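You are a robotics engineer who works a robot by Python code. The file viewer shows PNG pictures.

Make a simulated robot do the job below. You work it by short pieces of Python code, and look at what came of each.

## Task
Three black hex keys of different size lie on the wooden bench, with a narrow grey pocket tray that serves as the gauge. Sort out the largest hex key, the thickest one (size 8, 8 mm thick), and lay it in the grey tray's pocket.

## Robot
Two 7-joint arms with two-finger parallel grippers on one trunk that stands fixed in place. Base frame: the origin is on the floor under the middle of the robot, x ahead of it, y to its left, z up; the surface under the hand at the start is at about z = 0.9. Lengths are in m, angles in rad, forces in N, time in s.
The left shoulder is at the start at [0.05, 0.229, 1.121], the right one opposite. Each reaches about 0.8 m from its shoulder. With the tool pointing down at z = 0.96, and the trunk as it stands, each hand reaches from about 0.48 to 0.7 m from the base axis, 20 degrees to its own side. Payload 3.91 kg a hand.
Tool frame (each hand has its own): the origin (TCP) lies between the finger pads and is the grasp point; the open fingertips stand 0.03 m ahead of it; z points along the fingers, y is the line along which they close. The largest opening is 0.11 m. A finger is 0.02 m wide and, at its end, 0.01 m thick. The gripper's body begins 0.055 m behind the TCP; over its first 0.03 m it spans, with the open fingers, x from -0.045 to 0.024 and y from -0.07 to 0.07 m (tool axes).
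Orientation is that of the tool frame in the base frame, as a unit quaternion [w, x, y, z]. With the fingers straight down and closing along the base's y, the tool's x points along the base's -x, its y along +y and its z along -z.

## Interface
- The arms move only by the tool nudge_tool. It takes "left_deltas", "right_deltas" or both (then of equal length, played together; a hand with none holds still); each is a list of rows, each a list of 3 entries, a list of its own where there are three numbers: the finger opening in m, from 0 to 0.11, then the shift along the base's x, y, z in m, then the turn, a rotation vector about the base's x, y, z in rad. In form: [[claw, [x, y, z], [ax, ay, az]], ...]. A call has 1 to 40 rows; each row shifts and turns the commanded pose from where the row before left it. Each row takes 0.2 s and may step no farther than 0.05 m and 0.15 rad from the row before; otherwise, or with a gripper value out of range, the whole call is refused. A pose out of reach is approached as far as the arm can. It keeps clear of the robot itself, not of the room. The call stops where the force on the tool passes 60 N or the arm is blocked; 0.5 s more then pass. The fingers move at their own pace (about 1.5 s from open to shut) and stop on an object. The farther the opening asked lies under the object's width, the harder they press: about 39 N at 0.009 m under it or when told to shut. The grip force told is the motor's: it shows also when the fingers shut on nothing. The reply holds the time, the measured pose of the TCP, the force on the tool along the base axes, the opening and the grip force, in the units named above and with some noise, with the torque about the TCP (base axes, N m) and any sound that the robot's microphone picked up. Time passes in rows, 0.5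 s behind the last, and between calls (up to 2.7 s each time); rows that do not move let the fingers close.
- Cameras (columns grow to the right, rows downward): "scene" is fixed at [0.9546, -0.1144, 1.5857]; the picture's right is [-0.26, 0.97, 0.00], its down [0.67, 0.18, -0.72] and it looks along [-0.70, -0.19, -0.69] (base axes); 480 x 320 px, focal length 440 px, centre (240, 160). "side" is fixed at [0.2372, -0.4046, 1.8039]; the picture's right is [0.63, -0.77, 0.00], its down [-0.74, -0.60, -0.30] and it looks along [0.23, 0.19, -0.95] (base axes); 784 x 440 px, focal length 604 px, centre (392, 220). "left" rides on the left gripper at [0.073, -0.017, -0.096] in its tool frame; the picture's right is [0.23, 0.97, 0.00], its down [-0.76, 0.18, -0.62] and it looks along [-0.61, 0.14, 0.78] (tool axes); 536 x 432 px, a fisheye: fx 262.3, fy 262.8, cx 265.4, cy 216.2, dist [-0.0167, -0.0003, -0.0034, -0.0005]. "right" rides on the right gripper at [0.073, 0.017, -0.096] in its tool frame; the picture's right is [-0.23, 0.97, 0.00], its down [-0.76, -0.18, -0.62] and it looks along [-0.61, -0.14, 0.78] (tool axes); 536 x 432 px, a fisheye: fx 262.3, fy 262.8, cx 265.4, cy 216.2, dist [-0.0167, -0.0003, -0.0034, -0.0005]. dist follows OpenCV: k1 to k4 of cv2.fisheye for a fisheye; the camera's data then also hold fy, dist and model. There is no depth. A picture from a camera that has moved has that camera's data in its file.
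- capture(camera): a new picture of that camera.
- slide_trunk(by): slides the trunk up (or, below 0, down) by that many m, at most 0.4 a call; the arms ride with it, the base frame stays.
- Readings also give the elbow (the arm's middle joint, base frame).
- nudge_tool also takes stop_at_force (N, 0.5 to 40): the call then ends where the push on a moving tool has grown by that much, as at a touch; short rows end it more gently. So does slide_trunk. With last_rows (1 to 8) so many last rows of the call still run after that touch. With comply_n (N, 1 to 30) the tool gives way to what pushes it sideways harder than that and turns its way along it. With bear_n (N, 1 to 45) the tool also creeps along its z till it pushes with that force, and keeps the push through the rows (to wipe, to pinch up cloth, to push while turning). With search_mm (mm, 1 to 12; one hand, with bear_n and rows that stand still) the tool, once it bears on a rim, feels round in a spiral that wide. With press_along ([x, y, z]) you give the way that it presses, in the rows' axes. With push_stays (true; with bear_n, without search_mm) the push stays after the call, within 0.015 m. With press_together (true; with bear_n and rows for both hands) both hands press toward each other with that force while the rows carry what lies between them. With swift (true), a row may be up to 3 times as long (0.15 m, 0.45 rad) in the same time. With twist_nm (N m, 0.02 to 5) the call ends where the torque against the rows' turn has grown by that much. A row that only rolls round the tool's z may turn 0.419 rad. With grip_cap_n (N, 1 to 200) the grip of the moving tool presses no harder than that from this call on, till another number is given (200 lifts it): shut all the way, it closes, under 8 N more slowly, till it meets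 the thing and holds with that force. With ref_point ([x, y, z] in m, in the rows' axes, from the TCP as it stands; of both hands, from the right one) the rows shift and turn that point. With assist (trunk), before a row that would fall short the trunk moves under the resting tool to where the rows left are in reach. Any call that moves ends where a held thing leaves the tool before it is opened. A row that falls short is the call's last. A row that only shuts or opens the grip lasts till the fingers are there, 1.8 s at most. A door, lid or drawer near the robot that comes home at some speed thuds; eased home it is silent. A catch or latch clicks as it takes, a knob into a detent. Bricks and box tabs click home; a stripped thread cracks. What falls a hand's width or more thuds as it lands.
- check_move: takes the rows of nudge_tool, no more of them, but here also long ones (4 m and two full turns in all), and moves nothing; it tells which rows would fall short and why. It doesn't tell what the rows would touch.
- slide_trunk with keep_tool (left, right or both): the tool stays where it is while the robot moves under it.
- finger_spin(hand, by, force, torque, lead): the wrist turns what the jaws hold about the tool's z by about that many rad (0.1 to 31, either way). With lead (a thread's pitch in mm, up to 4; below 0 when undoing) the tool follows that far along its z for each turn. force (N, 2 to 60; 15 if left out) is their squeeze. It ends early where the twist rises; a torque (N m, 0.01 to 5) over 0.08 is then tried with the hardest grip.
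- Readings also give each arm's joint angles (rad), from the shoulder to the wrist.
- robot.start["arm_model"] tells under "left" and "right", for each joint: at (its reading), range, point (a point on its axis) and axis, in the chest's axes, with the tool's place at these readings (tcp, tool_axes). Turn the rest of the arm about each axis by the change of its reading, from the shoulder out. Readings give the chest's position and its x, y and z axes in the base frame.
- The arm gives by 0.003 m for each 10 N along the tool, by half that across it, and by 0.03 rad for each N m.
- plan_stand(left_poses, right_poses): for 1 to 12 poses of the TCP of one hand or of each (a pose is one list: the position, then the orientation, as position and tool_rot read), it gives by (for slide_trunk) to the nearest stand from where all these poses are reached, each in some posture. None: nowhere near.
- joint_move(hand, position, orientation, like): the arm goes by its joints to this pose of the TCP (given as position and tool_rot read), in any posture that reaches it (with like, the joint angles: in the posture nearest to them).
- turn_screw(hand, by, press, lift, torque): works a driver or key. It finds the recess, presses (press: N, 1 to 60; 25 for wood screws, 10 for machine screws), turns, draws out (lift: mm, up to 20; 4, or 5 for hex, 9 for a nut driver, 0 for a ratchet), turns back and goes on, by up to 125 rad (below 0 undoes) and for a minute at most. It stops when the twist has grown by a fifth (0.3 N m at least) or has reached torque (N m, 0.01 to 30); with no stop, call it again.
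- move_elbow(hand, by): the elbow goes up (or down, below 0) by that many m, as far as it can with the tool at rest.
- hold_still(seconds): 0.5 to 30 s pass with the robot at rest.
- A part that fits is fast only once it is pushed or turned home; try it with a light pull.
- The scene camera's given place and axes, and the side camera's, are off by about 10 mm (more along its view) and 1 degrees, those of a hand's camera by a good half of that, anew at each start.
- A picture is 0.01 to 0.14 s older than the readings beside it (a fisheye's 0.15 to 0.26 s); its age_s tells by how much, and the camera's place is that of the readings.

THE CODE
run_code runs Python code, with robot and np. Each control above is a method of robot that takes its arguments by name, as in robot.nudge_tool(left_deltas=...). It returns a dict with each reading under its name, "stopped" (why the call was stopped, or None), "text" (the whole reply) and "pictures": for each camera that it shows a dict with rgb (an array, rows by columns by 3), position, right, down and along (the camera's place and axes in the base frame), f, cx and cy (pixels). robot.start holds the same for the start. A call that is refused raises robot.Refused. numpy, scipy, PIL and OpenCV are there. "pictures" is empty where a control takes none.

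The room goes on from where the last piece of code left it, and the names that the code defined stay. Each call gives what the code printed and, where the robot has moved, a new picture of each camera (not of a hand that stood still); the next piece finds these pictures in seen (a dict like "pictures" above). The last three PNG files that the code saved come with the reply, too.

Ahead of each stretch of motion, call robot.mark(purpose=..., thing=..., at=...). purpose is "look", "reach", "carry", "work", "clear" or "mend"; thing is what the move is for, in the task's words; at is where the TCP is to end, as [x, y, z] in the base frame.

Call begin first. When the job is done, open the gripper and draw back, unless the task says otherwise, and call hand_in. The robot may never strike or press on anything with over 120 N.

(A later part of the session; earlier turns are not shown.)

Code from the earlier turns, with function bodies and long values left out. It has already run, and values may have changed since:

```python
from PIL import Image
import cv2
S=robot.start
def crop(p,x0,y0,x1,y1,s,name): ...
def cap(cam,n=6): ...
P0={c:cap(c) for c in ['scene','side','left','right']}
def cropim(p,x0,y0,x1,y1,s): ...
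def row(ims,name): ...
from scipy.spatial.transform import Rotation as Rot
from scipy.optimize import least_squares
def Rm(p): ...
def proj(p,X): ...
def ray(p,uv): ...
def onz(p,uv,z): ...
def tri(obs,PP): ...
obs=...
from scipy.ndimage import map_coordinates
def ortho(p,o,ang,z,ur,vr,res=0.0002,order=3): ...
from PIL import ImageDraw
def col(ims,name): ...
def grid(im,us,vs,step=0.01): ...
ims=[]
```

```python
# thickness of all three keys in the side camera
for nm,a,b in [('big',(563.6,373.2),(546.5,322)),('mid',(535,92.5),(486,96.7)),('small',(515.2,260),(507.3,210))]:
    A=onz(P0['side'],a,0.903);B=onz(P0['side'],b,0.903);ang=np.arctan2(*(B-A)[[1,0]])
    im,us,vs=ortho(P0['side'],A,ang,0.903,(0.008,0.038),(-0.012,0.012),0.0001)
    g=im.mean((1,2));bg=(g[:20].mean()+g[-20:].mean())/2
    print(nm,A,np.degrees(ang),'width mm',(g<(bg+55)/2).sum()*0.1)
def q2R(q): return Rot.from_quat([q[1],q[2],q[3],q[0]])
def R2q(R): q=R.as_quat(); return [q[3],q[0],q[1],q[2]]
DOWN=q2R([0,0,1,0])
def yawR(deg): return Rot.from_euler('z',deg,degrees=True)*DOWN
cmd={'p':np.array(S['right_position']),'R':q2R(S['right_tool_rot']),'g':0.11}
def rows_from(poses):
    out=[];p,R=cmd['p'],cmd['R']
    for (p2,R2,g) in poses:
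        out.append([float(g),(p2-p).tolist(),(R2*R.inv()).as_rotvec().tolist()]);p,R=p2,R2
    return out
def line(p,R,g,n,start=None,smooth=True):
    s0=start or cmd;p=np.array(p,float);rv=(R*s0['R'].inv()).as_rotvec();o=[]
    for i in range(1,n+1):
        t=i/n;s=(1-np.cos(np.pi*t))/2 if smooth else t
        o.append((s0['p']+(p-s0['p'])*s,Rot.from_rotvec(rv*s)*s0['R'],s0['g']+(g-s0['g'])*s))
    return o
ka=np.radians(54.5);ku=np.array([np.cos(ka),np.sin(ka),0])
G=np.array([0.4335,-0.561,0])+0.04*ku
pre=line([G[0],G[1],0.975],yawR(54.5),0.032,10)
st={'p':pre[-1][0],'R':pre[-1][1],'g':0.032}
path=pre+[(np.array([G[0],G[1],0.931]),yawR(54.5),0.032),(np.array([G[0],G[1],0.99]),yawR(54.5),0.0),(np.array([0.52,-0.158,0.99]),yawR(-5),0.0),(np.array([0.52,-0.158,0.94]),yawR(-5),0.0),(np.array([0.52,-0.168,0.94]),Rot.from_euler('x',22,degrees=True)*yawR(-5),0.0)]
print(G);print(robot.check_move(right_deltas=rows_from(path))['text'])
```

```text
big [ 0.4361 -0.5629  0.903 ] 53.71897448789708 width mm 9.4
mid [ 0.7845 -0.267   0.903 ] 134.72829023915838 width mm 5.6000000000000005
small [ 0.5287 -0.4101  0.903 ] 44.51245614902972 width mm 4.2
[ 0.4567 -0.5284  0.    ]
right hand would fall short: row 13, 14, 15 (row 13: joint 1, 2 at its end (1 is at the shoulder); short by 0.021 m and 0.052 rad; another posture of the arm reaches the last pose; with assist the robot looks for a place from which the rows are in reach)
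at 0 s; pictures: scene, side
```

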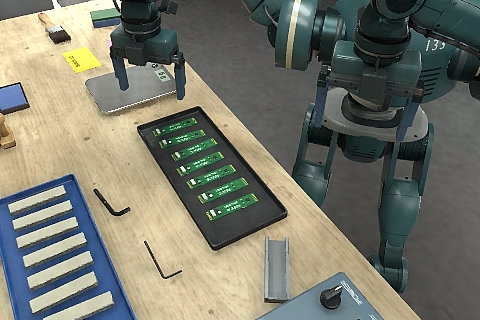

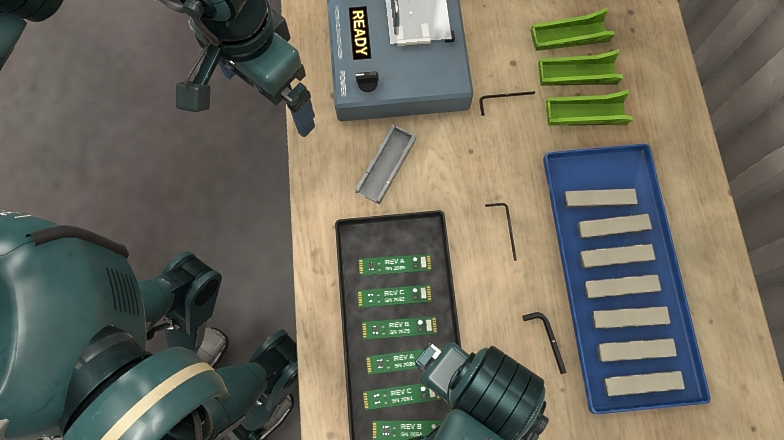

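```python
AM=S['arm_model']['right'];CH=np.array(S['chest position'])
rng_=np.array(AM['range'])
def fk(q,ch=CH,AM=AM):
    R=np.eye(3);t=np.zeros(3);pts=[]
    for i in range(7):
        a=np.array(AM['axis'][i]);a=a/np.linalg.norm(a);p=np.array(AM['point'][i])
        pts.append(R@p+t+ch)
        Ri=Rot.from_rotvec(a*(q[i]-AM['at'][i])).as_matrix()
        t=t+R@(p-Ri@p);R=R@Ri
    return R@np.array(AM['tcp'])+t+ch,Rot.from_matrix(R@np.array(AM['tool_axes']).T),np.array(pts)
def ik(p,R,q0,ch=CH,w=1e-3):
    def f(q):
        a,b,_=fk(q,ch);return np.r_[a-p,0.3*(b*R.inv()).as_rotvec(),w*(q-q0)]
    r=least_squares(f,np.clip(q0,rng_[:,0]+1e-3,rng_[:,1]-1e-3),bounds=(rng_[:,0],rng_[:,1]))
    return r.x,np.linalg.norm(r.fun[:6])
q0=np.array(S['right_joint angles'])
rs=np.random.RandomState(0)
for nm,p,R in [('pre',[G[0],G[1],0.975],yawR(54.5)),('grasp',[G[0],G[1],0.931],yawR(54.5)),('place',[0.52,-0.158,0.94],yawR(-5))]:
    sols=[]
    for i in range(25):
        q,e=ik(np.array(p),R,q0 if i==0 else rs.uniform(rng_[:,0],rng_[:,1]))
        if i==0: print(nm,'near',q,e)
        if e<1e-3: sols.append(q)
    sols.sort(key=lambda q:(np.sign(q[5]),q[0]))
    for q in sols: print('   ',q.round(2),fk(q)[2][3].round(3))
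print(robot.plan_stand(right_poses=[[G[0],G[1],0.931]+R2q(yawR(54.5)),[0.52,-0.158,0.94]+R2q(yawR(-5))])['text'])
```

```text
pre near [-0.638   2.1996  0.1598  1.3137  2.2383 -1.2147 -1.0745] 1.5764096549574654e-05
    [-0.73  2.05  0.44  1.31  2.01 -1.35 -0.99] [ 0.163 -0.5    1.222]
    [-0.68  2.1   0.33  1.31  2.09 -1.3  -1.01] [ 0.167 -0.493  1.235]
    [-0.64  2.2   0.16  1.31  2.24 -1.21 -1.07] [ 0.175 -0.478  1.258]
    [ 0.94  1.09 -0.44  1.31  1.12 -2.01 -0.99] [ 0.182 -0.5    1.046]
    [ 0.94  1.09 -0.44  1.31  1.12 -2.01 -0.99] [ 0.182 -0.5    1.046]
    [ 0.94  1.09 -0.44  1.31  1.12 -2.01 -0.99] [ 0.182 -0.5    1.047]
    [ 1.52  0.    1.35  1.31 -1.46 -1.77 -2.25] [ 0.359 -0.25   1.109]
    [ 1.57  1.27 -1.43  1.31  1.53 -1.71 -0.91] [ 0.159 -0.52   1.124]
    [ 1.88  0.01  1.84  1.31 -1.94 -1.4  -2.2 ] [ 0.346 -0.252  1.21 ]
    [-0.68  2.57 -0.31  1.31 -0.25  1.    1.71] [ 0.225 -0.403  1.309]
    [1.29 0.09 1.04 1.31 2.02 2.01 0.96] [ 0.347 -0.275  1.046]
    [1.5  0.01 1.34 1.31 1.7  1.78 0.89] [ 0.359 -0.251  1.105]
    [ 1.61 -0.01  1.48  1.31  1.56  1.67  0.88] [ 0.359 -0.246  1.134]
    [1.85 0.01 1.8  1.31 1.24 1.43 0.93] [ 0.349 -0.25   1.202]
    [1.99 0.06 2.   1.31 1.03 1.28 0.99] [ 0.334 -0.264  1.24 ]
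grasp near [-0.7374  2.1835  0.1699  1.3248  2.2289 -1.1155 -1.0684] 1.6328484192145884e-05
    [-0.74  2.18  0.17  1.32  2.23 -1.12 -1.07] [ 0.186 -0.481  1.242]
    [-0.73  2.2   0.14  1.32  2.26 -1.1  -1.08] [ 0.188 -0.477  1.246]
    [ 0.74  0.98 -0.2   1.32  0.95 -2.01 -1.05] [ 0.183 -0.484  1.005]
    [ 0.79  1.06 -0.35  1.32  1.08 -1.93 -1.  ] [ 0.174 -0.496  1.023]
    [ 1.15  1.25 -0.99  1.32  1.4  -1.71 -0.92] [ 0.159 -0.517  1.084]
    [ 1.43  1.28 -1.38  1.32  1.52 -1.61 -0.91] [ 0.156 -0.52   1.11 ]
    [ 1.84  1.27 -1.93  1.32  1.67 -1.49 -0.91] [ 0.157 -0.519  1.143]
    [ 2.25  0.37  2.57  1.32 -2.84 -0.92 -1.77] [ 0.282 -0.35   1.288]
    [ 0.74  0.98 -0.2   1.32 -2.19  2.01  2.09] [ 0.183 -0.484  1.005]
    [1.15 0.11 0.99 1.32 2.19 2.01 1.02] [ 0.333 -0.28   1.005]
    [ 1.52 -0.01  1.5   1.32  1.64  1.63  0.88] [ 0.359 -0.244  1.105]
    [ 1.62  1.28 -1.64  1.32 -1.55  1.55  2.23] [ 0.156 -0.521  1.125]
    [ 1.71  1.28 -1.75  1.32 -1.52  1.53  2.23] [ 0.156 -0.52   1.132]
    [2.12 0.21 2.34 1.32 0.68 1.01 1.16] [ 0.312 -0.309  1.267]
    [2.2  0.3  2.47 1.32 0.46 0.95 1.27] [ 0.295 -0.332  1.281]
    [2.25 0.37 2.57 1.32 0.3  0.92 1.37] [ 0.282 -0.35   1.288]
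    [2.25 0.37 2.57 1.32 0.3  0.92 1.37] [ 0.282 -0.35   1.288]
    [2.25 0.37 2.57 1.32 0.3  0.92 1.37] [ 0.282 -0.35   1.288]
place near [-1.1519  2.5656  1.0095  1.5942  1.9265 -1.2188  0.9499] 0.023584304914647795
    [ 1.14  0.43 -0.86  1.49  1.09 -2.01  0.89] [ 0.316 -0.344  1.012]
    [ 1.14  0.43 -0.86  1.49  1.09 -2.01  0.89] [ 0.316 -0.344  1.012]
    [ 1.14  0.43 -0.86  1.49  1.09 -2.01  0.89] [ 0.316 -0.344  1.012]
    [ 1.14  0.43 -0.86  1.49  1.09 -2.01  0.89] [ 0.316 -0.344  1.012]
    [ 1.41  0.56 -1.31  1.49  1.42 -1.74  0.98] [ 0.32  -0.377  1.084]
    [ 1.14  0.43 -0.86  1.49 -2.05  2.01 -2.25] [ 0.316 -0.344  1.012]
    [ 1.5   0.57 -1.43  1.49 -1.64  1.66 -2.15] [ 0.32  -0.381  1.104]
    [ 1.7   0.57 -1.74  1.49 -1.45  1.49 -2.15] [ 0.319 -0.38   1.153]
by: 0.0
at 0 s; pictures: scene, side
```

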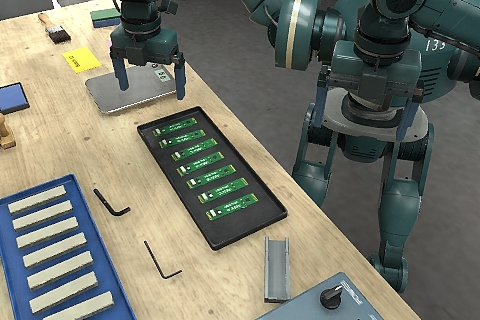

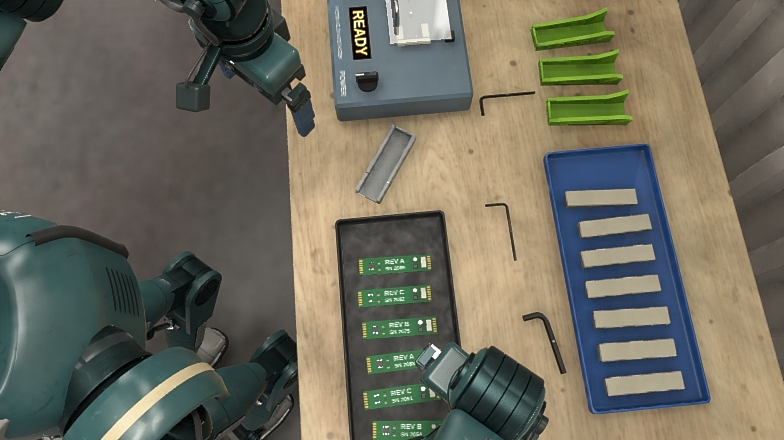

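```python
PRE=np.array([G[0],G[1],1.01])
qp,e=ik(PRE,yawR(54.5),np.array([1.65,1.27,-1.5,1.31,1.55,-1.7,-0.91]));print(qp,e)
for t in np.linspace(0,1,11):
    a,b,pts=fk(q0+(qp-q0)*t);print(round(t,1),a,b.as_matrix()[:,2],pts[3])
```

```text
[ 1.6986  1.2567 -1.4839  1.2885  1.5505 -1.7819 -0.92  ] 5.259264528992484e-07
0.0 [ 0.2976 -0.4587  1.1098] [ 0.0003  0.0019 -1.    ] [-0.0027 -0.4704  1.3095]
0.1 [ 0.2949 -0.4914  1.0995] [ 0.0509  0.0526 -0.9973] [-0.0149 -0.4901  1.2767]
0.2 [ 0.2955 -0.5173  1.0822] [ 0.0858  0.101  -0.9912] [-0.0186 -0.5066  1.2427]
0.3 [ 0.3012 -0.5358  1.0606] [ 0.1054  0.1446 -0.9839] [-0.0139 -0.5199  1.2097]
0.4 [ 0.3126 -0.547   1.0376] [ 0.1102  0.1803 -0.9774] [-0.0013 -0.5298  1.1797]
0.5 [ 0.3297 -0.5515  1.0164] [ 0.1022  0.2037 -0.9737] [ 0.0183 -0.5362  1.1544]
0.6 [ 0.3514 -0.5508  0.9994] [ 0.0842  0.2103 -0.974 ] [ 0.0434 -0.5392  1.1354]
0.7 [ 0.3765 -0.5463  0.9889] [ 0.0601  0.1958 -0.9788] [ 0.0723 -0.5387  1.1237]
0.8 [ 0.4035 -0.54    0.9864] [ 0.0349  0.1567 -0.987 ] [ 0.1031 -0.5348  1.1202]
0.9 [ 0.4307 -0.5336  0.9932] [ 0.0135  0.0914 -0.9957] [ 0.134  -0.5278  1.1248]
1.0 [ 0.4567 -0.5284  1.01  ] [ 0. -0. -1.] [ 0.1628 -0.5176  1.1375]
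at 0 s; pictures: none, as the robot has not moved
```

```python
robot.mark(purpose='reach',thing='largest hex key',at=PRE.tolist())
r=robot.joint_move(hand='right',position=PRE.tolist(),orientation=R2q(yawR(54.5)),like=qp.tolist())
print(r['text'])
cmd.update(p=PRE.copy(),R=yawR(54.5))
```

```text
t: 2.9
left_position: [0.4117, -0.0639, 1.1934]
left_tool_rot: [0.0, 0.0, 1.0, 0.0]
left_contact_force: [-0.1, 0.2, -0.1]
left_moment: [0.02, -0.01, -0.01]
left_grip_width: 0.1102
left_finger_force: 0.1
left_joint angles: [2.051, -0.035, -1.337, 1.147, -1.196, 1.943, -1.833]
left_elbow: [0.3212, 0.1982, 1.2681]
right_position: [0.457, -0.528, 1.0111]
right_tool_rot: [0.0, -0.459, 0.889, 0.001]
right_contact_force: [-0.3, 0.2, -0.1]
right_moment: [0.02, 0.04, 0.01]
right_grip_width: 0.1099
right_finger_force: 0.0
right_joint angles: [1.632, 1.258, -1.393, 1.292, 1.525, -1.801, -0.92]
right_elbow: [0.1637, -0.518, 1.1302]
trunk travel left (down, up): [-0.341, 0.162]
chest position: [0.0007, 0.0004, 1.1224]
chest axes: [[1.0, 0.0, 0.0], [0.0, 1.0, 0.0], [0.0, 0.0, 1.0]]
at 3 s; pictures: scene, right, side
```

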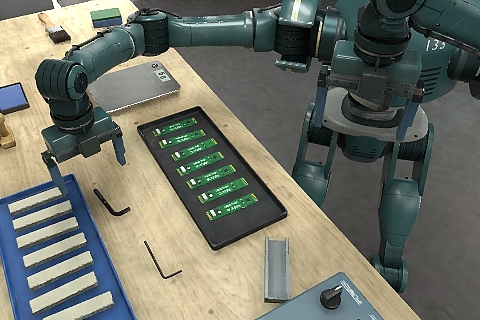

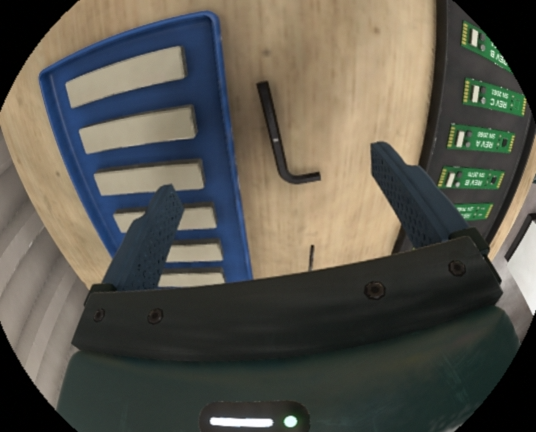

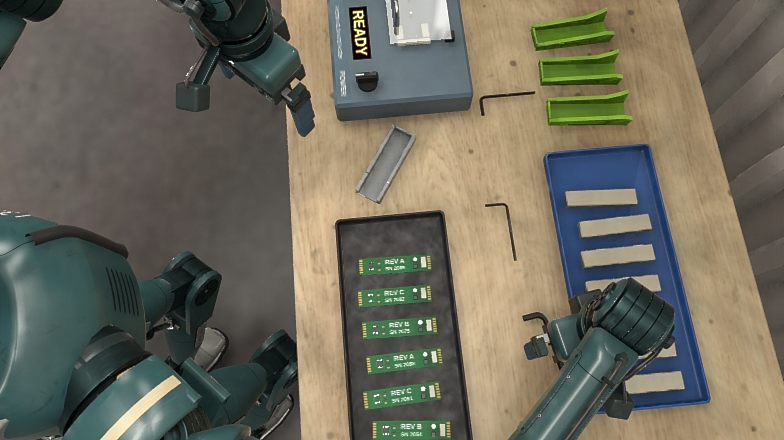

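```python
def cap(cam,n=6):
    rs=[robot.capture(camera=cam) for i in range(n)];ps=[r['pictures'][cam] for r in rs]
    p=dict(ps[-1]); p['rgb']=np.mean([q['rgb'].astype(float) for q in ps],0).round().astype(np.uint8)
    for k in ['position','right','down','along']:
        p[k]=np.mean([q[k] for q in ps],0)
    if 'right_position' in rs[0]:
        p['tp']=np.mean([r['right_position'] for r in rs],0)
        p['tR']=Rot.concatenate([q2R(r['right_tool_rot']) for r in rs]).mean()
    return p
P1={c:cap(c) for c in ['scene','side','right']}
print(robot.capture(camera='right')['text'])
print({k:v for k,v in P1['right'].items() if k!='rgb'})
views={'side':P0['side'],'scene':P0['scene'],'left':P0['left'],'r0':P0['right'],'r1':P1['right']}
ims=[]
for k,p in views.items():
    im,us,vs=ortho(p,(0,0),0,0.9,(0.2,0.75),(-0.8,-0.05),0.001,order=1)
    ims.append(Image.fromarray(im.astype(np.uint8)))
row(ims[:3],'a.png');row(ims[3:],'b.png')
cropim(P1['right'],140,60,420,230,6).save('c.png')
```

```text
taken
{'position': array([ 0.4013, -0.5789,  1.1064]), 'right': array([-0.6603,  0.7509,  0.0018]), 'down': array([0.5867, 0.5144, 0.6255]), 'along': array([ 0.4689,  0.4141, -0.7802]), 'f': 262.3, 'cx': 265.4, 'cy': 216.2, 'fy': 262.8, 'dist': array([-0.0167, -0.0003, -0.0034, -0.0005]), 'model': 'fisheye', 'age_s': 0.18}
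at 3 s; pictures: a.png, b.png, c.png
```

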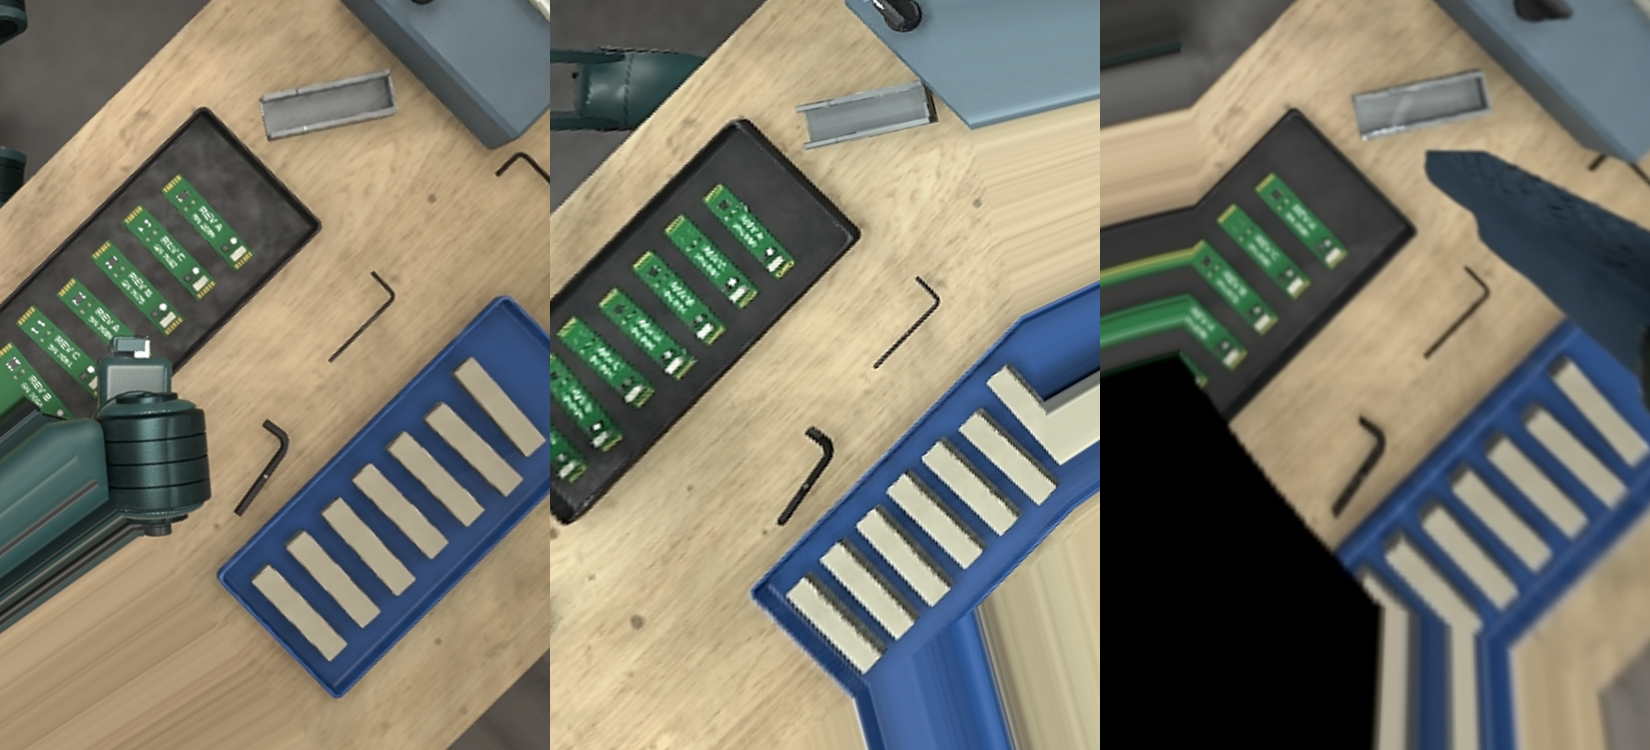

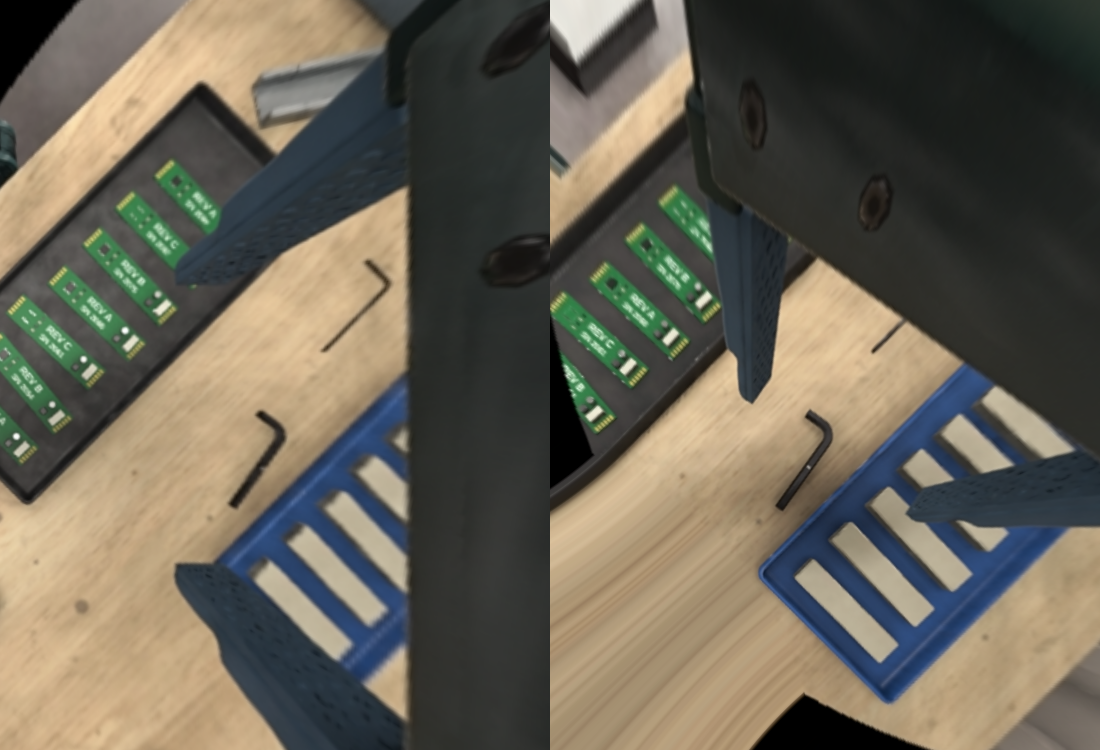

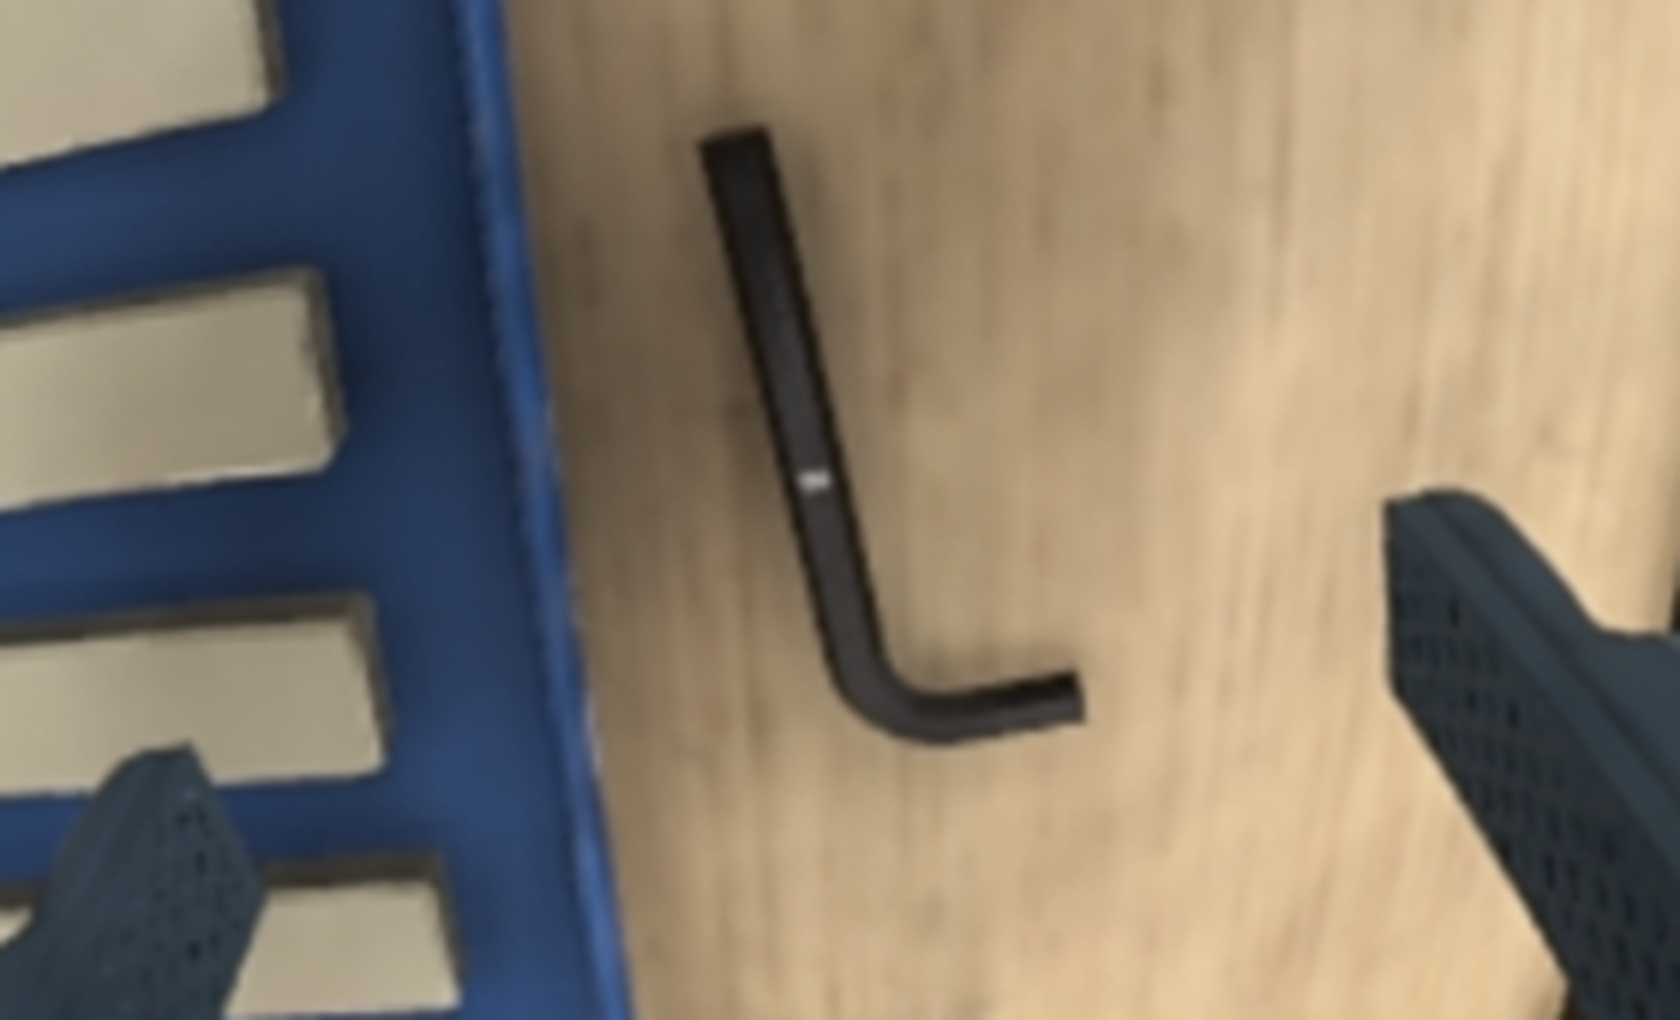

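```python
from scipy.ndimage import gaussian_filter, binary_erosion
# camera-in-tool as reported (from the start readings)
pR=S['pictures']['right'];TR=q2R(S['right_tool_rot']).as_matrix()
camT_p=TR.T@(pR['position']-np.array(S['right_position']));camT_R=TR.T@Rm(pR)
print(camT_p,camT_R.T)
TR1=q2R(r['right_tool_rot']).as_matrix();print(TR1.T@(P1['right']['position']-np.array(r['right_position'])),(TR1.T@Rm(P1['right'])).T)
print(P0['right']['position'],pR['position'])
def corr(p,d):
    q=dict(p);R=Rm(p);q['position']=p['position']+R@d[:3];R2=R@Rot.from_rotvec(d[3:6]).as_matrix()
    q['right'],q['down'],q['along']=R2.T;return q
def prep(p,z,xr,yr,res=0.001):
    im,us,vs=ortho(p,(0,0),0,z,xr,yr,res,order=3)
    U,V=np.meshgrid(us,vs);uv=proj(p,np.c_[U.ravel(),V.ravel(),np.full(U.size,z)]).reshape(U.shape+(2,))
    H,W=p['rgb'].shape[:2]
    m=(uv[...,0]>2)&(uv[...,0]<W-2)&(uv[...,1]>2)&(uv[...,1]<H-2)
    m&=(im[...,0]>im[...,2]*1.15)&(im[...,0]>im[...,1]*1.01)&(im[...,0]>100)&(im[...,2]>0.55*im[...,0])
    m=binary_erosion(m,iterations=5)
    g=np.log(im.mean(2)+1);w=m.astype(float)
    hp=gaussian_filter(g*w,1.2)/(gaussian_filter(w,1.2)+1e-6)-gaussian_filter(g*w,5)/(gaussian_filter(w,5)+1e-6)
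    return (hp*m).astype(np.float32),m,us,vs
def match(V,z,xr=(0.1,0.85),yr=(-0.9,0.0),h=14,sr=20,thr=0.6,step=20):
    O={k:prep(p,z,xr,yr) for k,p in V.items()};ks=list(V);out=[]
    for i,a in enumerate(ks):
        for b in ks[i+1:]:
            A,mA,us,vs=O[a];B,mB,_,_=O[b];n=0
            for y in range(h+sr,A.shape[0]-h-sr-1,step):
                for x in range(h+sr,A.shape[1]-h-sr-1,step):
                    if mA[y-h:y+h+1,x-h:x+h+1].mean()<0.95 or not mB[y-sr:y+sr,x-sr:x+sr].any():continue
                    c=cv2.matchTemplate(B[y-h-sr:y+h+sr+1,x-h-sr:x+h+sr+1],A[y-h:y+h+1,x-h:x+h+1],cv2.TM_CCOEFF_NORMED)
                    j,k=np.unravel_index(c.argmax(),c.shape)
                    if c[j,k]<thr or j in(0,2*sr) or k in (0,2*sr):continue
                    y2,x2=y+j-sr,x+k-sr
                    if mB[y2-h:y2+h+1,x2-h:x2+h+1].mean()<0.95:continue
                    gr=np.array([c[j,k+1]-c[j,k-1],c[j+1,k]-c[j-1,k]])/2
                    xy=(c[j+1,k+1]+c[j-1,k-1]-c[j+1,k-1]-c[j-1,k+1])/4
                    Hs=np.array([[c[j,k+1]+c[j,k-1]-2*c[j,k],xy],[xy,c[j+1,k]+c[j-1,k]-2*c[j,k]]])
                    if np.linalg.eigvalsh(-Hs)[0]<0.025:continue
                    d=-np.linalg.solve(Hs,gr)
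                    if abs(d).max()>1.2:continue
                    Xa=[us[x],vs[y],z];Xb=[us[x2]+d[0]*0.001,vs[y2]-d[1]*0.001,z]
                    out.append((a,b,proj(V[a],Xa)[0],proj(V[b],Xb)[0]));n+=1
            if n:print(a,b,n,end='; ')
    return out
M=match(views,0.9)
```

```text
[ 0.0715  0.0162 -0.0968] [[-0.2274  0.9738  0.0001]
 [-0.763  -0.1781 -0.6214]
 [-0.6051 -0.1414  0.7835]]
[ 0.0737  0.0161 -0.0953] [[-0.2299  0.9732  0.0002]
 [-0.7596 -0.1793 -0.6251]
 [-0.6084 -0.1438  0.7805]]
[ 0.2259 -0.4414  1.2064] [ 0.2259 -0.4414  1.2064]
side scene 143; side left 97; side r0 82; side r1 67; scene left 89; scene r0 211; scene r1 52; left r0 67; left r1 38; r0 r1 46;
at 3 s; pictures: none, as the robot has not moved
```

```python
Rt=np.array([[-0.2272,0.9738,0.0],[-0.7612,-0.1776,-0.6237],[-0.6074,-0.1417,0.7816]])
PT=dict(P1['right']);PT.update(position=np.array([0.073,0.017,-0.096]),right=Rt[0],down=Rt[1],along=Rt[2])
fing=[((+1,+0.055),(370.8,143.3)),((-1,+0.055),(371.7,175.0)),((+1,-0.055),(171.7,183.7)),((-1,-0.055),(184.2,207.5))]
def rays(p,uv):
    uv=np.atleast_2d(uv)
    if p.get('model')=='fisheye':
        x=(uv[:,0]-p['cx'])/p['f'];y=(uv[:,1]-p['cy'])/p['fy'];td=np.hypot(x,y);th=td.copy();k=p['dist']
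        for i in range(10): th=td/(1+k[0]*th**2+k[1]*th**4+k[2]*th**6+k[3]*th**8)
        d=np.c_[np.sin(th)*x/td,np.sin(th)*y/td,np.cos(th)]
    else: d=np.c_[(uv[:,0]-p['cx'])/p['f'],(uv[:,1]-p['cy'])/p['f'],np.ones(len(uv))]
    return d@Rm(p).T
def onzs(p,uv,z):
    d=rays(p,uv);return p['position']+d*((z-p['position'][2])/d[:,2:3])
def BA(views,M,fing,zp=None):
    rk=[k for k in views if k[0]=='r'];grp={}
    for a,b,ua,ub in M: grp.setdefault((a,b),[]).append(np.r_[ua,ub])
    grp={k:np.array(v) for k,v in grp.items()}
    def build(x):
        V={}
        for i,k in enumerate(['side','scene','left']):V[k]=corr(views[k],x[6*i:6*i+6])
        for i,k in enumerate(rk):V[k]=corr(views[k],x[18:24]+x[27+6*i:33+6*i])
        return V
    def f(x,parts=False):
        V=build(x);z=0.9+x[24];rs=[]
        for (a,b),u in grp.items():
            e=(onzs(V[a],u[:,:2],z)-onzs(V[b],u[:,2:],z))[:,:2].ravel()/0.0006
            rs.append(np.sign(e)*np.sqrt(np.log1p(e**2)))
        pt=corr(PT,x[18:24])
        fr=np.concatenate([proj(pt,[s*(0.009+x[25]),y,0.03+x[26]])[0]-uv for (s,y),uv in fing])
        sg=np.r_[[.01,.01,.02,.017,.017,.017]*2,[.005,.005,.008,.01,.01,.01]*2,0.02,0.002,0.001,[.0007,.0007,.0007,.002,.002,.002]*len(rk)]
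        ex=[] if zp is None else [(z-zp)/0.0005]
        if parts:return rs,fr
        return np.r_[np.concatenate(rs),fr/1.0,x/sg,ex]
    s=least_squares(f,np.zeros(27+6*len(rk)),x_scale=0.005)
    sd=np.sqrt(np.diag(np.linalg.inv(s.jac.T@s.jac)))
    rs,fr=f(s.x,True)
    print(s.x[:24].reshape(4,6));print('sd right',sd[18:24]);print('z',0.9+s.x[24],sd[24],'finger',s.x[25:27],fr);print(s.x[27:].reshape(-1,6))
    print({k:round(float(np.median(abs(v))*0.6),2) for k,v in zip(grp,rs)})
    return build(s.x),0.9+s.x[24],s.x
V,ZT,xb=BA(views,M,fing)
M=match(V,ZT,sr=4);print()
V,ZT,xb=BA(views,M,fing)
V['right']=V['r0']
for k,o in obs.items():
    X=tri(o,V);print(k,X,{c:(proj(V[c],X)[0]-uv).round(1).tolist() for c,uv in o.items()})
del V['right']
```

```text
[[ 0.0039 -0.0016  0.0032 -0.0044 -0.0129 -0.0091]
 [ 0.0085 -0.0083 -0.0013 -0.0093  0.0029 -0.0055]
 [-0.0023  0.0045 -0.0002  0.0094  0.0057  0.0048]
 [-0.0035  0.0009  0.0077 -0.0004  0.0039 -0.0046]]
sd right [0.0005 0.0007 0.001  0.0015 0.0026 0.0027]
z 0.8991545315684585 0.0015604462824971863 finger [0.0002 0.0001] [ 0.0822  0.3554 -0.315  -1.1747 -0.1449 -0.5261 -0.2978  1.2905]
[[-0.      0.0007  0.     -0.0018 -0.0008 -0.0013]
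 [ 0.0005 -0.0005  0.0002  0.0018  0.0016  0.0018]]
{('side', 'scene'): 0.09, ('side', 'left'): 0.13, ('side', 'r0'): 0.14, ('side', 'r1'): 0.13, ('scene', 'left'): 0.11, ('scene', 'r0'): 0.1, ('scene', 'r1'): 0.11, ('left', 'r0'): 0.1, ('left', 'r1'): 0.14, ('r0', 'r1'): 0.13}
side scene 137; side left 96; side r0 88; side r1 66; scene left 91; scene r0 246; scene r1 50; left r0 79; left r1 37; r0 r1 49; 
[[ 0.0041 -0.0017  0.0031 -0.0046 -0.0132 -0.0091]
 [ 0.0087 -0.0085 -0.0013 -0.0095  0.0028 -0.0054]
 [-0.0025  0.0047 -0.0004  0.0098  0.0064  0.0051]
 [-0.0035  0.0009  0.0077 -0.0002  0.0041 -0.0045]]
sd right [0.0005 0.0007 0.001  0.0015 0.0026 0.0027]
z 0.8990833738986682 0.001560061437034235 finger [0.0002 0.0001] [ 0.0784  0.37   -0.3201 -1.1614 -0.1068 -0.517  -0.2635  1.3062]
[[-0.      0.0005  0.     -0.002  -0.001  -0.0015]
 [ 0.0004 -0.0005  0.0001  0.0021  0.0017  0.0019]]
{('side', 'scene'): 0.07, ('side', 'left'): 0.12, ('side', 'r0'): 0.1, ('side', 'r1'): 0.13, ('scene', 'left'): 0.11, ('scene', 'r0'): 0.09, ('scene', 'r1'): 0.1, ('left', 'r0'): 0.13, ('left', 'r1'): 0.16, ('r0', 'r1'): 0.08}
klong [ 0.4324 -0.5571  0.9037] {'side': [0.1, 0.2], 'scene': [0.3, 0.1], 'right': [-0.1, -0.1], 'left': [-0.1, 0.3]}
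kshort [ 0.4584 -0.4661  0.9027] {'side': [-0.1, 0.5], 'scene': [0.4, 0.2], 'right': [-0.2, 0.4], 'left': [-0.1, 0.2]}
kdot [ 0.4593 -0.5191  0.9065] {'side': [0.0, 0.4], 'scene': [0.4, 0.2], 'right': [-0.1, 0.2], 'left': [-0.2, 0.2]}
t_openR [ 0.4593 -0.1838  0.9129] {'side': [-0.6, 0.8], 'scene': [-0.0, 0.0], 'left': [-0.1, 1.0]}
t_openL [ 0.4513 -0.1467  0.9135] {'side': [-0.8, 0.3], 'scene': [0.0, 0.3], 'left': [-0.7, 0.5]}
t_notchR [ 0.4919 -0.1757  0.913 ] {'side': [-0.6, 0.4], 'scene': [0.4, 0.3], 'left': [-0.8, 0.4]}
t_notchL [ 0.4839 -0.1402  0.9136] {'side': [-0.6, 0.1], 'scene': [-0.0, 0.2], 'left': [-0.5, 0.2]}
t_endR [ 0.5818 -0.1569  0.9132] {'side': [-0.0, 0.5], 'scene': [-0.2, -0.1], 'left': [0.3, 0.4]}
t_endL [ 0.5737 -0.1205  0.9137] {'side': [0.4, 0.7], 'scene': [0.2, -0.2], 'left': [0.4, 0.5]}
at 3 s; pictures: none, as the robot has not moved
```

```python
KO=np.array([0.4324,-0.5571])
im,us,vs=ortho(V['r1'],KO,np.radians(54.5),ZT+0.004,(-0.01,0.105),(-0.012,0.04),0.0001)
grid(im,us,vs).save('a.png')
def keyhull(im,us,vs):
    g=im.mean(2);bg=cv2.morphologyEx(g.astype(np.float32),cv2.MORPH_CLOSE,np.ones((141,141),np.uint8))
    m=(g<(bg+35)/2).astype(np.uint8)
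    cs,_=cv2.findContours(m,cv2.RETR_EXTERNAL,cv2.CHAIN_APPROX_NONE);c=max(cs,key=len)[:,0]
    return np.c_[us[c[:,0]],vs[c[:,1]]]*1000
for k in ['r1','side','r0']:
    im,us,vs=ortho(V[k],KO,np.radians(54.5),ZT+0.004,(-0.015,0.11),(-0.015,0.045),0.0001)
    C=keyhull(im,us,vs);print(k,C.min(0),C.max(0))
    print([(u,C[abs(C[:,0]-u)<0.06,1].round(1).tolist()) for u in (5,20,35,60,72)])
    w=[(np.ptp(C@[-np.sin(a),np.cos(a)]).round(2),np.degrees(a).round(1)) for a in np.radians(np.arange(0,25,0.25))];print(min(w),w[0])
TO=np.array([0.4553,-0.1652]);ta=np.radians(12.2);ims=[]
for c in ['side','scene','left']:
    im,us,vs=ortho(V[c],TO,ta,0.9133,(-0.015,0.145),(-0.03,0.03),0.000125);ims.append(grid(im,us,vs))
    for a,b in [(0.012,0.028),(0.04,0.07),(0.08,0.11)]:
        g=im[:,(us>a)&(us<b)].mean((1,2));d=np.gradient(gaussian_filter(g,2))
        pk=[i for i in range(1,len(d)-1) if abs(d[i])>0.5 and abs(d[i])>=abs(d[i-1]) and abs(d[i])>abs(d[i+1])]
        print(c,a,[(round(float(vs[i]*1000),1),round(float(d[i]),1)) for i in pk])
col(ims,'b.png')
```

```text
r1 [-1.  -5.3] [93.7 31.4]
[(5, [4.3, -4.8]), (20, [4.3, -5.1]), (35, [4.2, -5.1]), (60, [4.2, -4.7]), (72, [4.4, -4.4])]
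(np.float64(31.82), np.float64(17.5)) (np.float64(36.7), np.float64(0.0))
side [-0.4 -4.9] [94.  32.1]
[(5, [4.2, -4.4]), (20, [4.3, -4.6]), (35, [4.2, -4.7]), (60, [4.4, -4.6]), (72, [4.6, -4.1])]
(np.float64(31.28), np.float64(18.0)) (np.float64(37.0), np.float64(0.0))
r0 [-0.4 -5.4] [93.3 33.6]
[(5, [4.4, -4.8]), (20, [4.1, -5.3]), (35, [4.6, -5.2]), (60, [4.6, -5.1]), (72, [4.6, -4.6])]
(np.float64(34.7), np.float64(18.8)) (np.float64(39.0), np.float64(0.0))
side 0.012 [(21.5, 2.0), (18.7, 0.7), (16.2, -5.7), (13.0, 3.0), (-14.5, -0.8), (-16.6, 3.5), (-21.0, -4.5), (-24.5, 4.8), (-26.8, -0.7)]
side 0.04 [(21.1, 1.2), (15.5, -4.3), (12.9, 2.6), (-16.5, 3.2), (-21.3, -4.1), (-24.5, 3.5)]
side 0.08 [(22.5, -0.7), (20.5, 2.3), (15.9, -4.1), (13.0, 2.2), (-16.3, 2.7), (-22.0, -3.6), (-24.6, 4.1)]
scene 0.012 [(26.2, -0.7), (24.4, 1.8), (22.2, -6.0), (19.9, 7.0), (16.7, -6.7), (14.4, 3.0), (12.2, -0.5), (-5.6, -0.5), (-14.4, -2.5), (-16.8, 6.3), (-20.0, -6.5), (-22.5, 5.2)]
scene 0.04 [(22.2, 1.0), (18.1, 1.0), (15.9, -4.4), (13.6, 1.7), (7.0, 0.9), (-6.0, -0.7), (-14.0, -0.9), (-16.5, 4.7), (-19.9, -3.3), (-23.0, 2.6), (-25.6, -0.6)]
scene 0.08 [(14.7, -1.9), (7.7, 0.5), (-6.6, -0.8), (-13.6, -0.8), (-16.0, 5.2), (-18.1, -1.1), (-21.0, -4.4), (-23.1, 4.4), (-25.1, -1.1)]
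left 0.012 [(24.7, -1.5), (21.1, 2.5), (16.5, -1.1), (-11.4, -1.2), (-14.6, 5.6), (-18.1, -2.4)]
left 0.04 [(25.0, -1.7), (21.2, 2.2), (16.7, -1.5), (-12.1, -1.5), (-15.8, 2.8)]
left 0.08 [(24.2, -1.9), (20.6, 2.5), (15.9, -1.2), (-12.0, -1.3), (-16.3, 3.0)]
at 3 s; pictures: a.png, b.png
```

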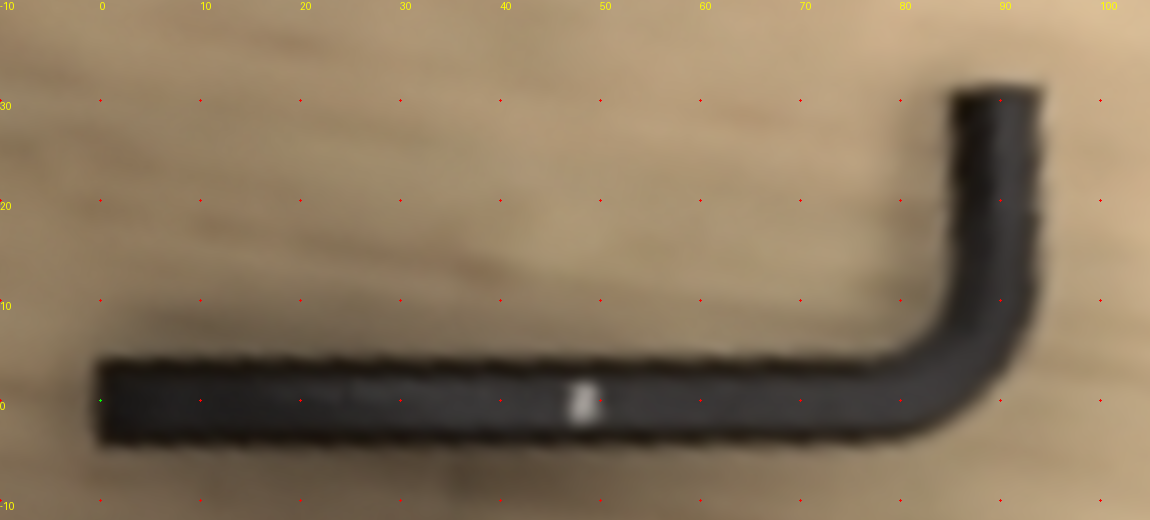

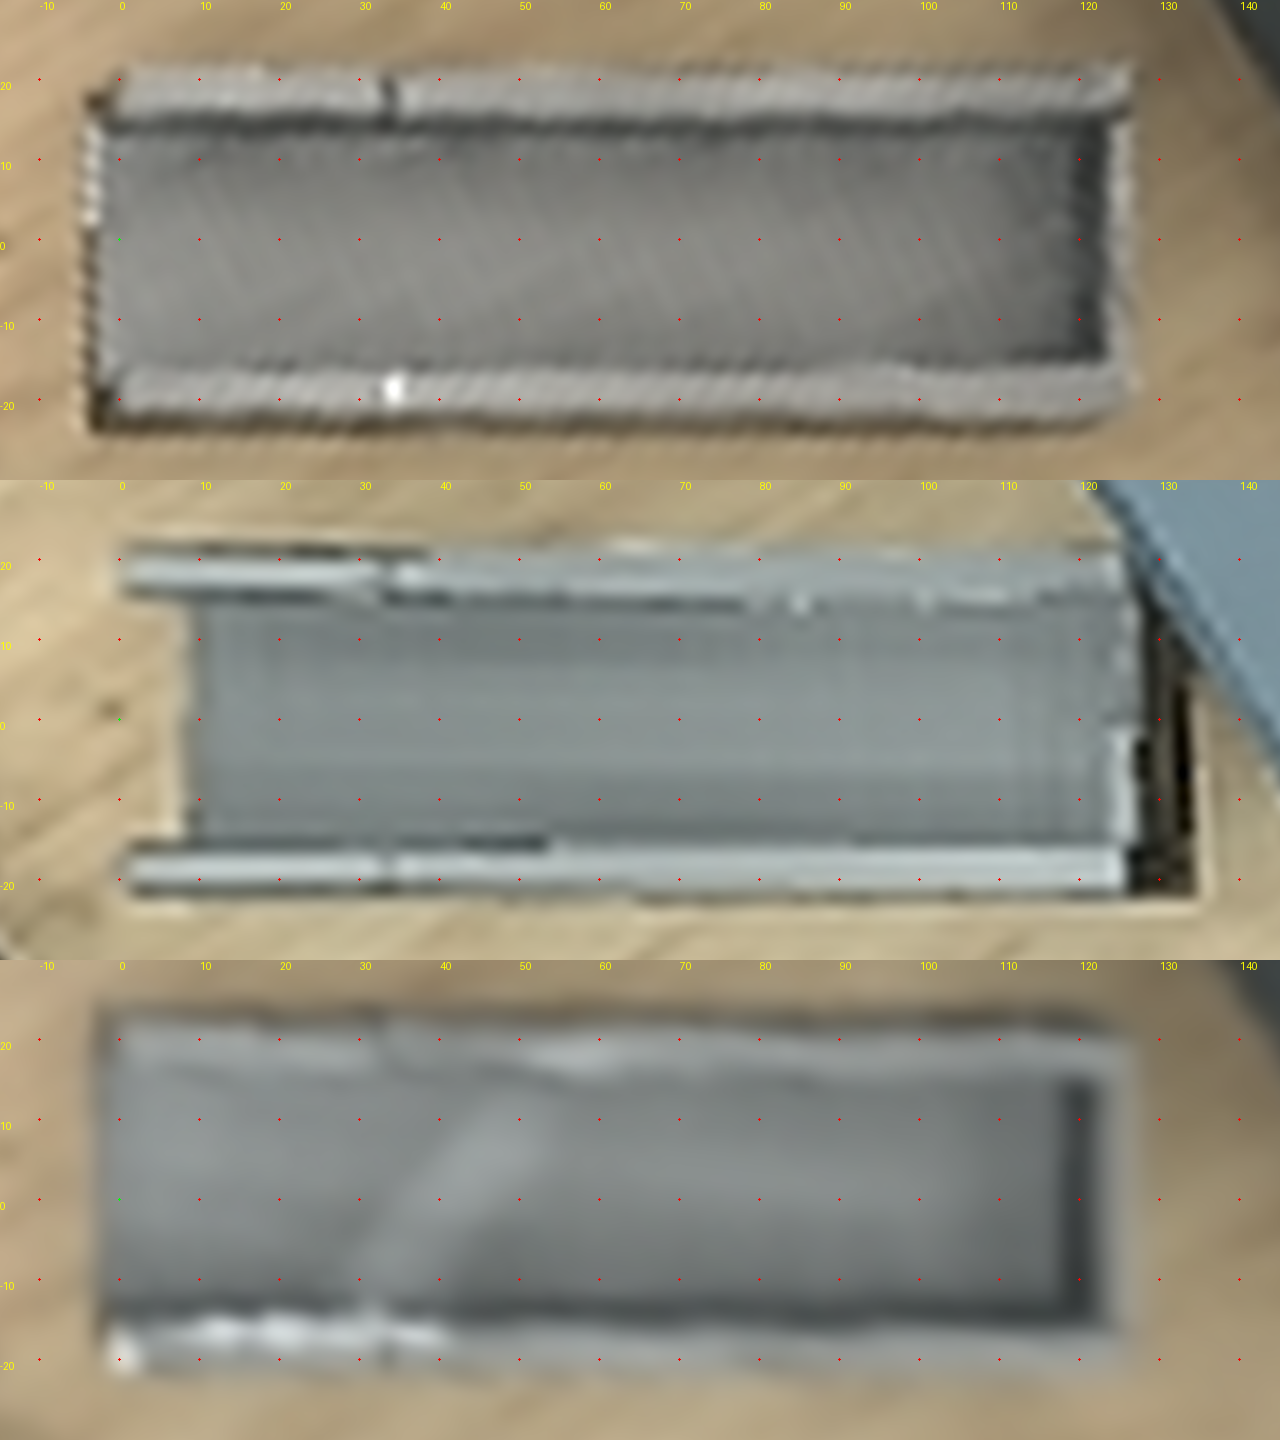

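```python
def plane(p,o,u,v,ur,vr,res):
    us=np.arange(ur[0],ur[1],res);vs=np.arange(vr[1],vr[0],-res);U,Vv=np.meshgrid(us,vs)
    X=np.array(o)+U[...,None]*np.array(u)+Vv[...,None]*np.array(v)
    uv=proj(p,X.reshape(-1,3))-0.5
    im=np.stack([map_coordinates(p['rgb'][...,c].astype(float),[uv[:,1],uv[:,0]],order=3,mode='nearest') for c in range(3)],-1)
    return im.reshape(U.shape+(3,)).clip(0,255),us,vs
pt=corr(PT,xb[18:24])
im,us,vs=plane(pt,[0.0092,0,0.03],[0,1,0],[0,0,-1],(-0.085,0.085),(-0.01,0.06),0.0001)
grid((im/255)**0.6*255,us,vs,0.005).save('a.png')
cropim(P1['scene'],30,100,140,210,10).save('b.png')
cropim(P1['scene'],305,70,430,150,10).save('c.png')
```

```text
at 3 s; pictures: a.png, b.png, c.png
```

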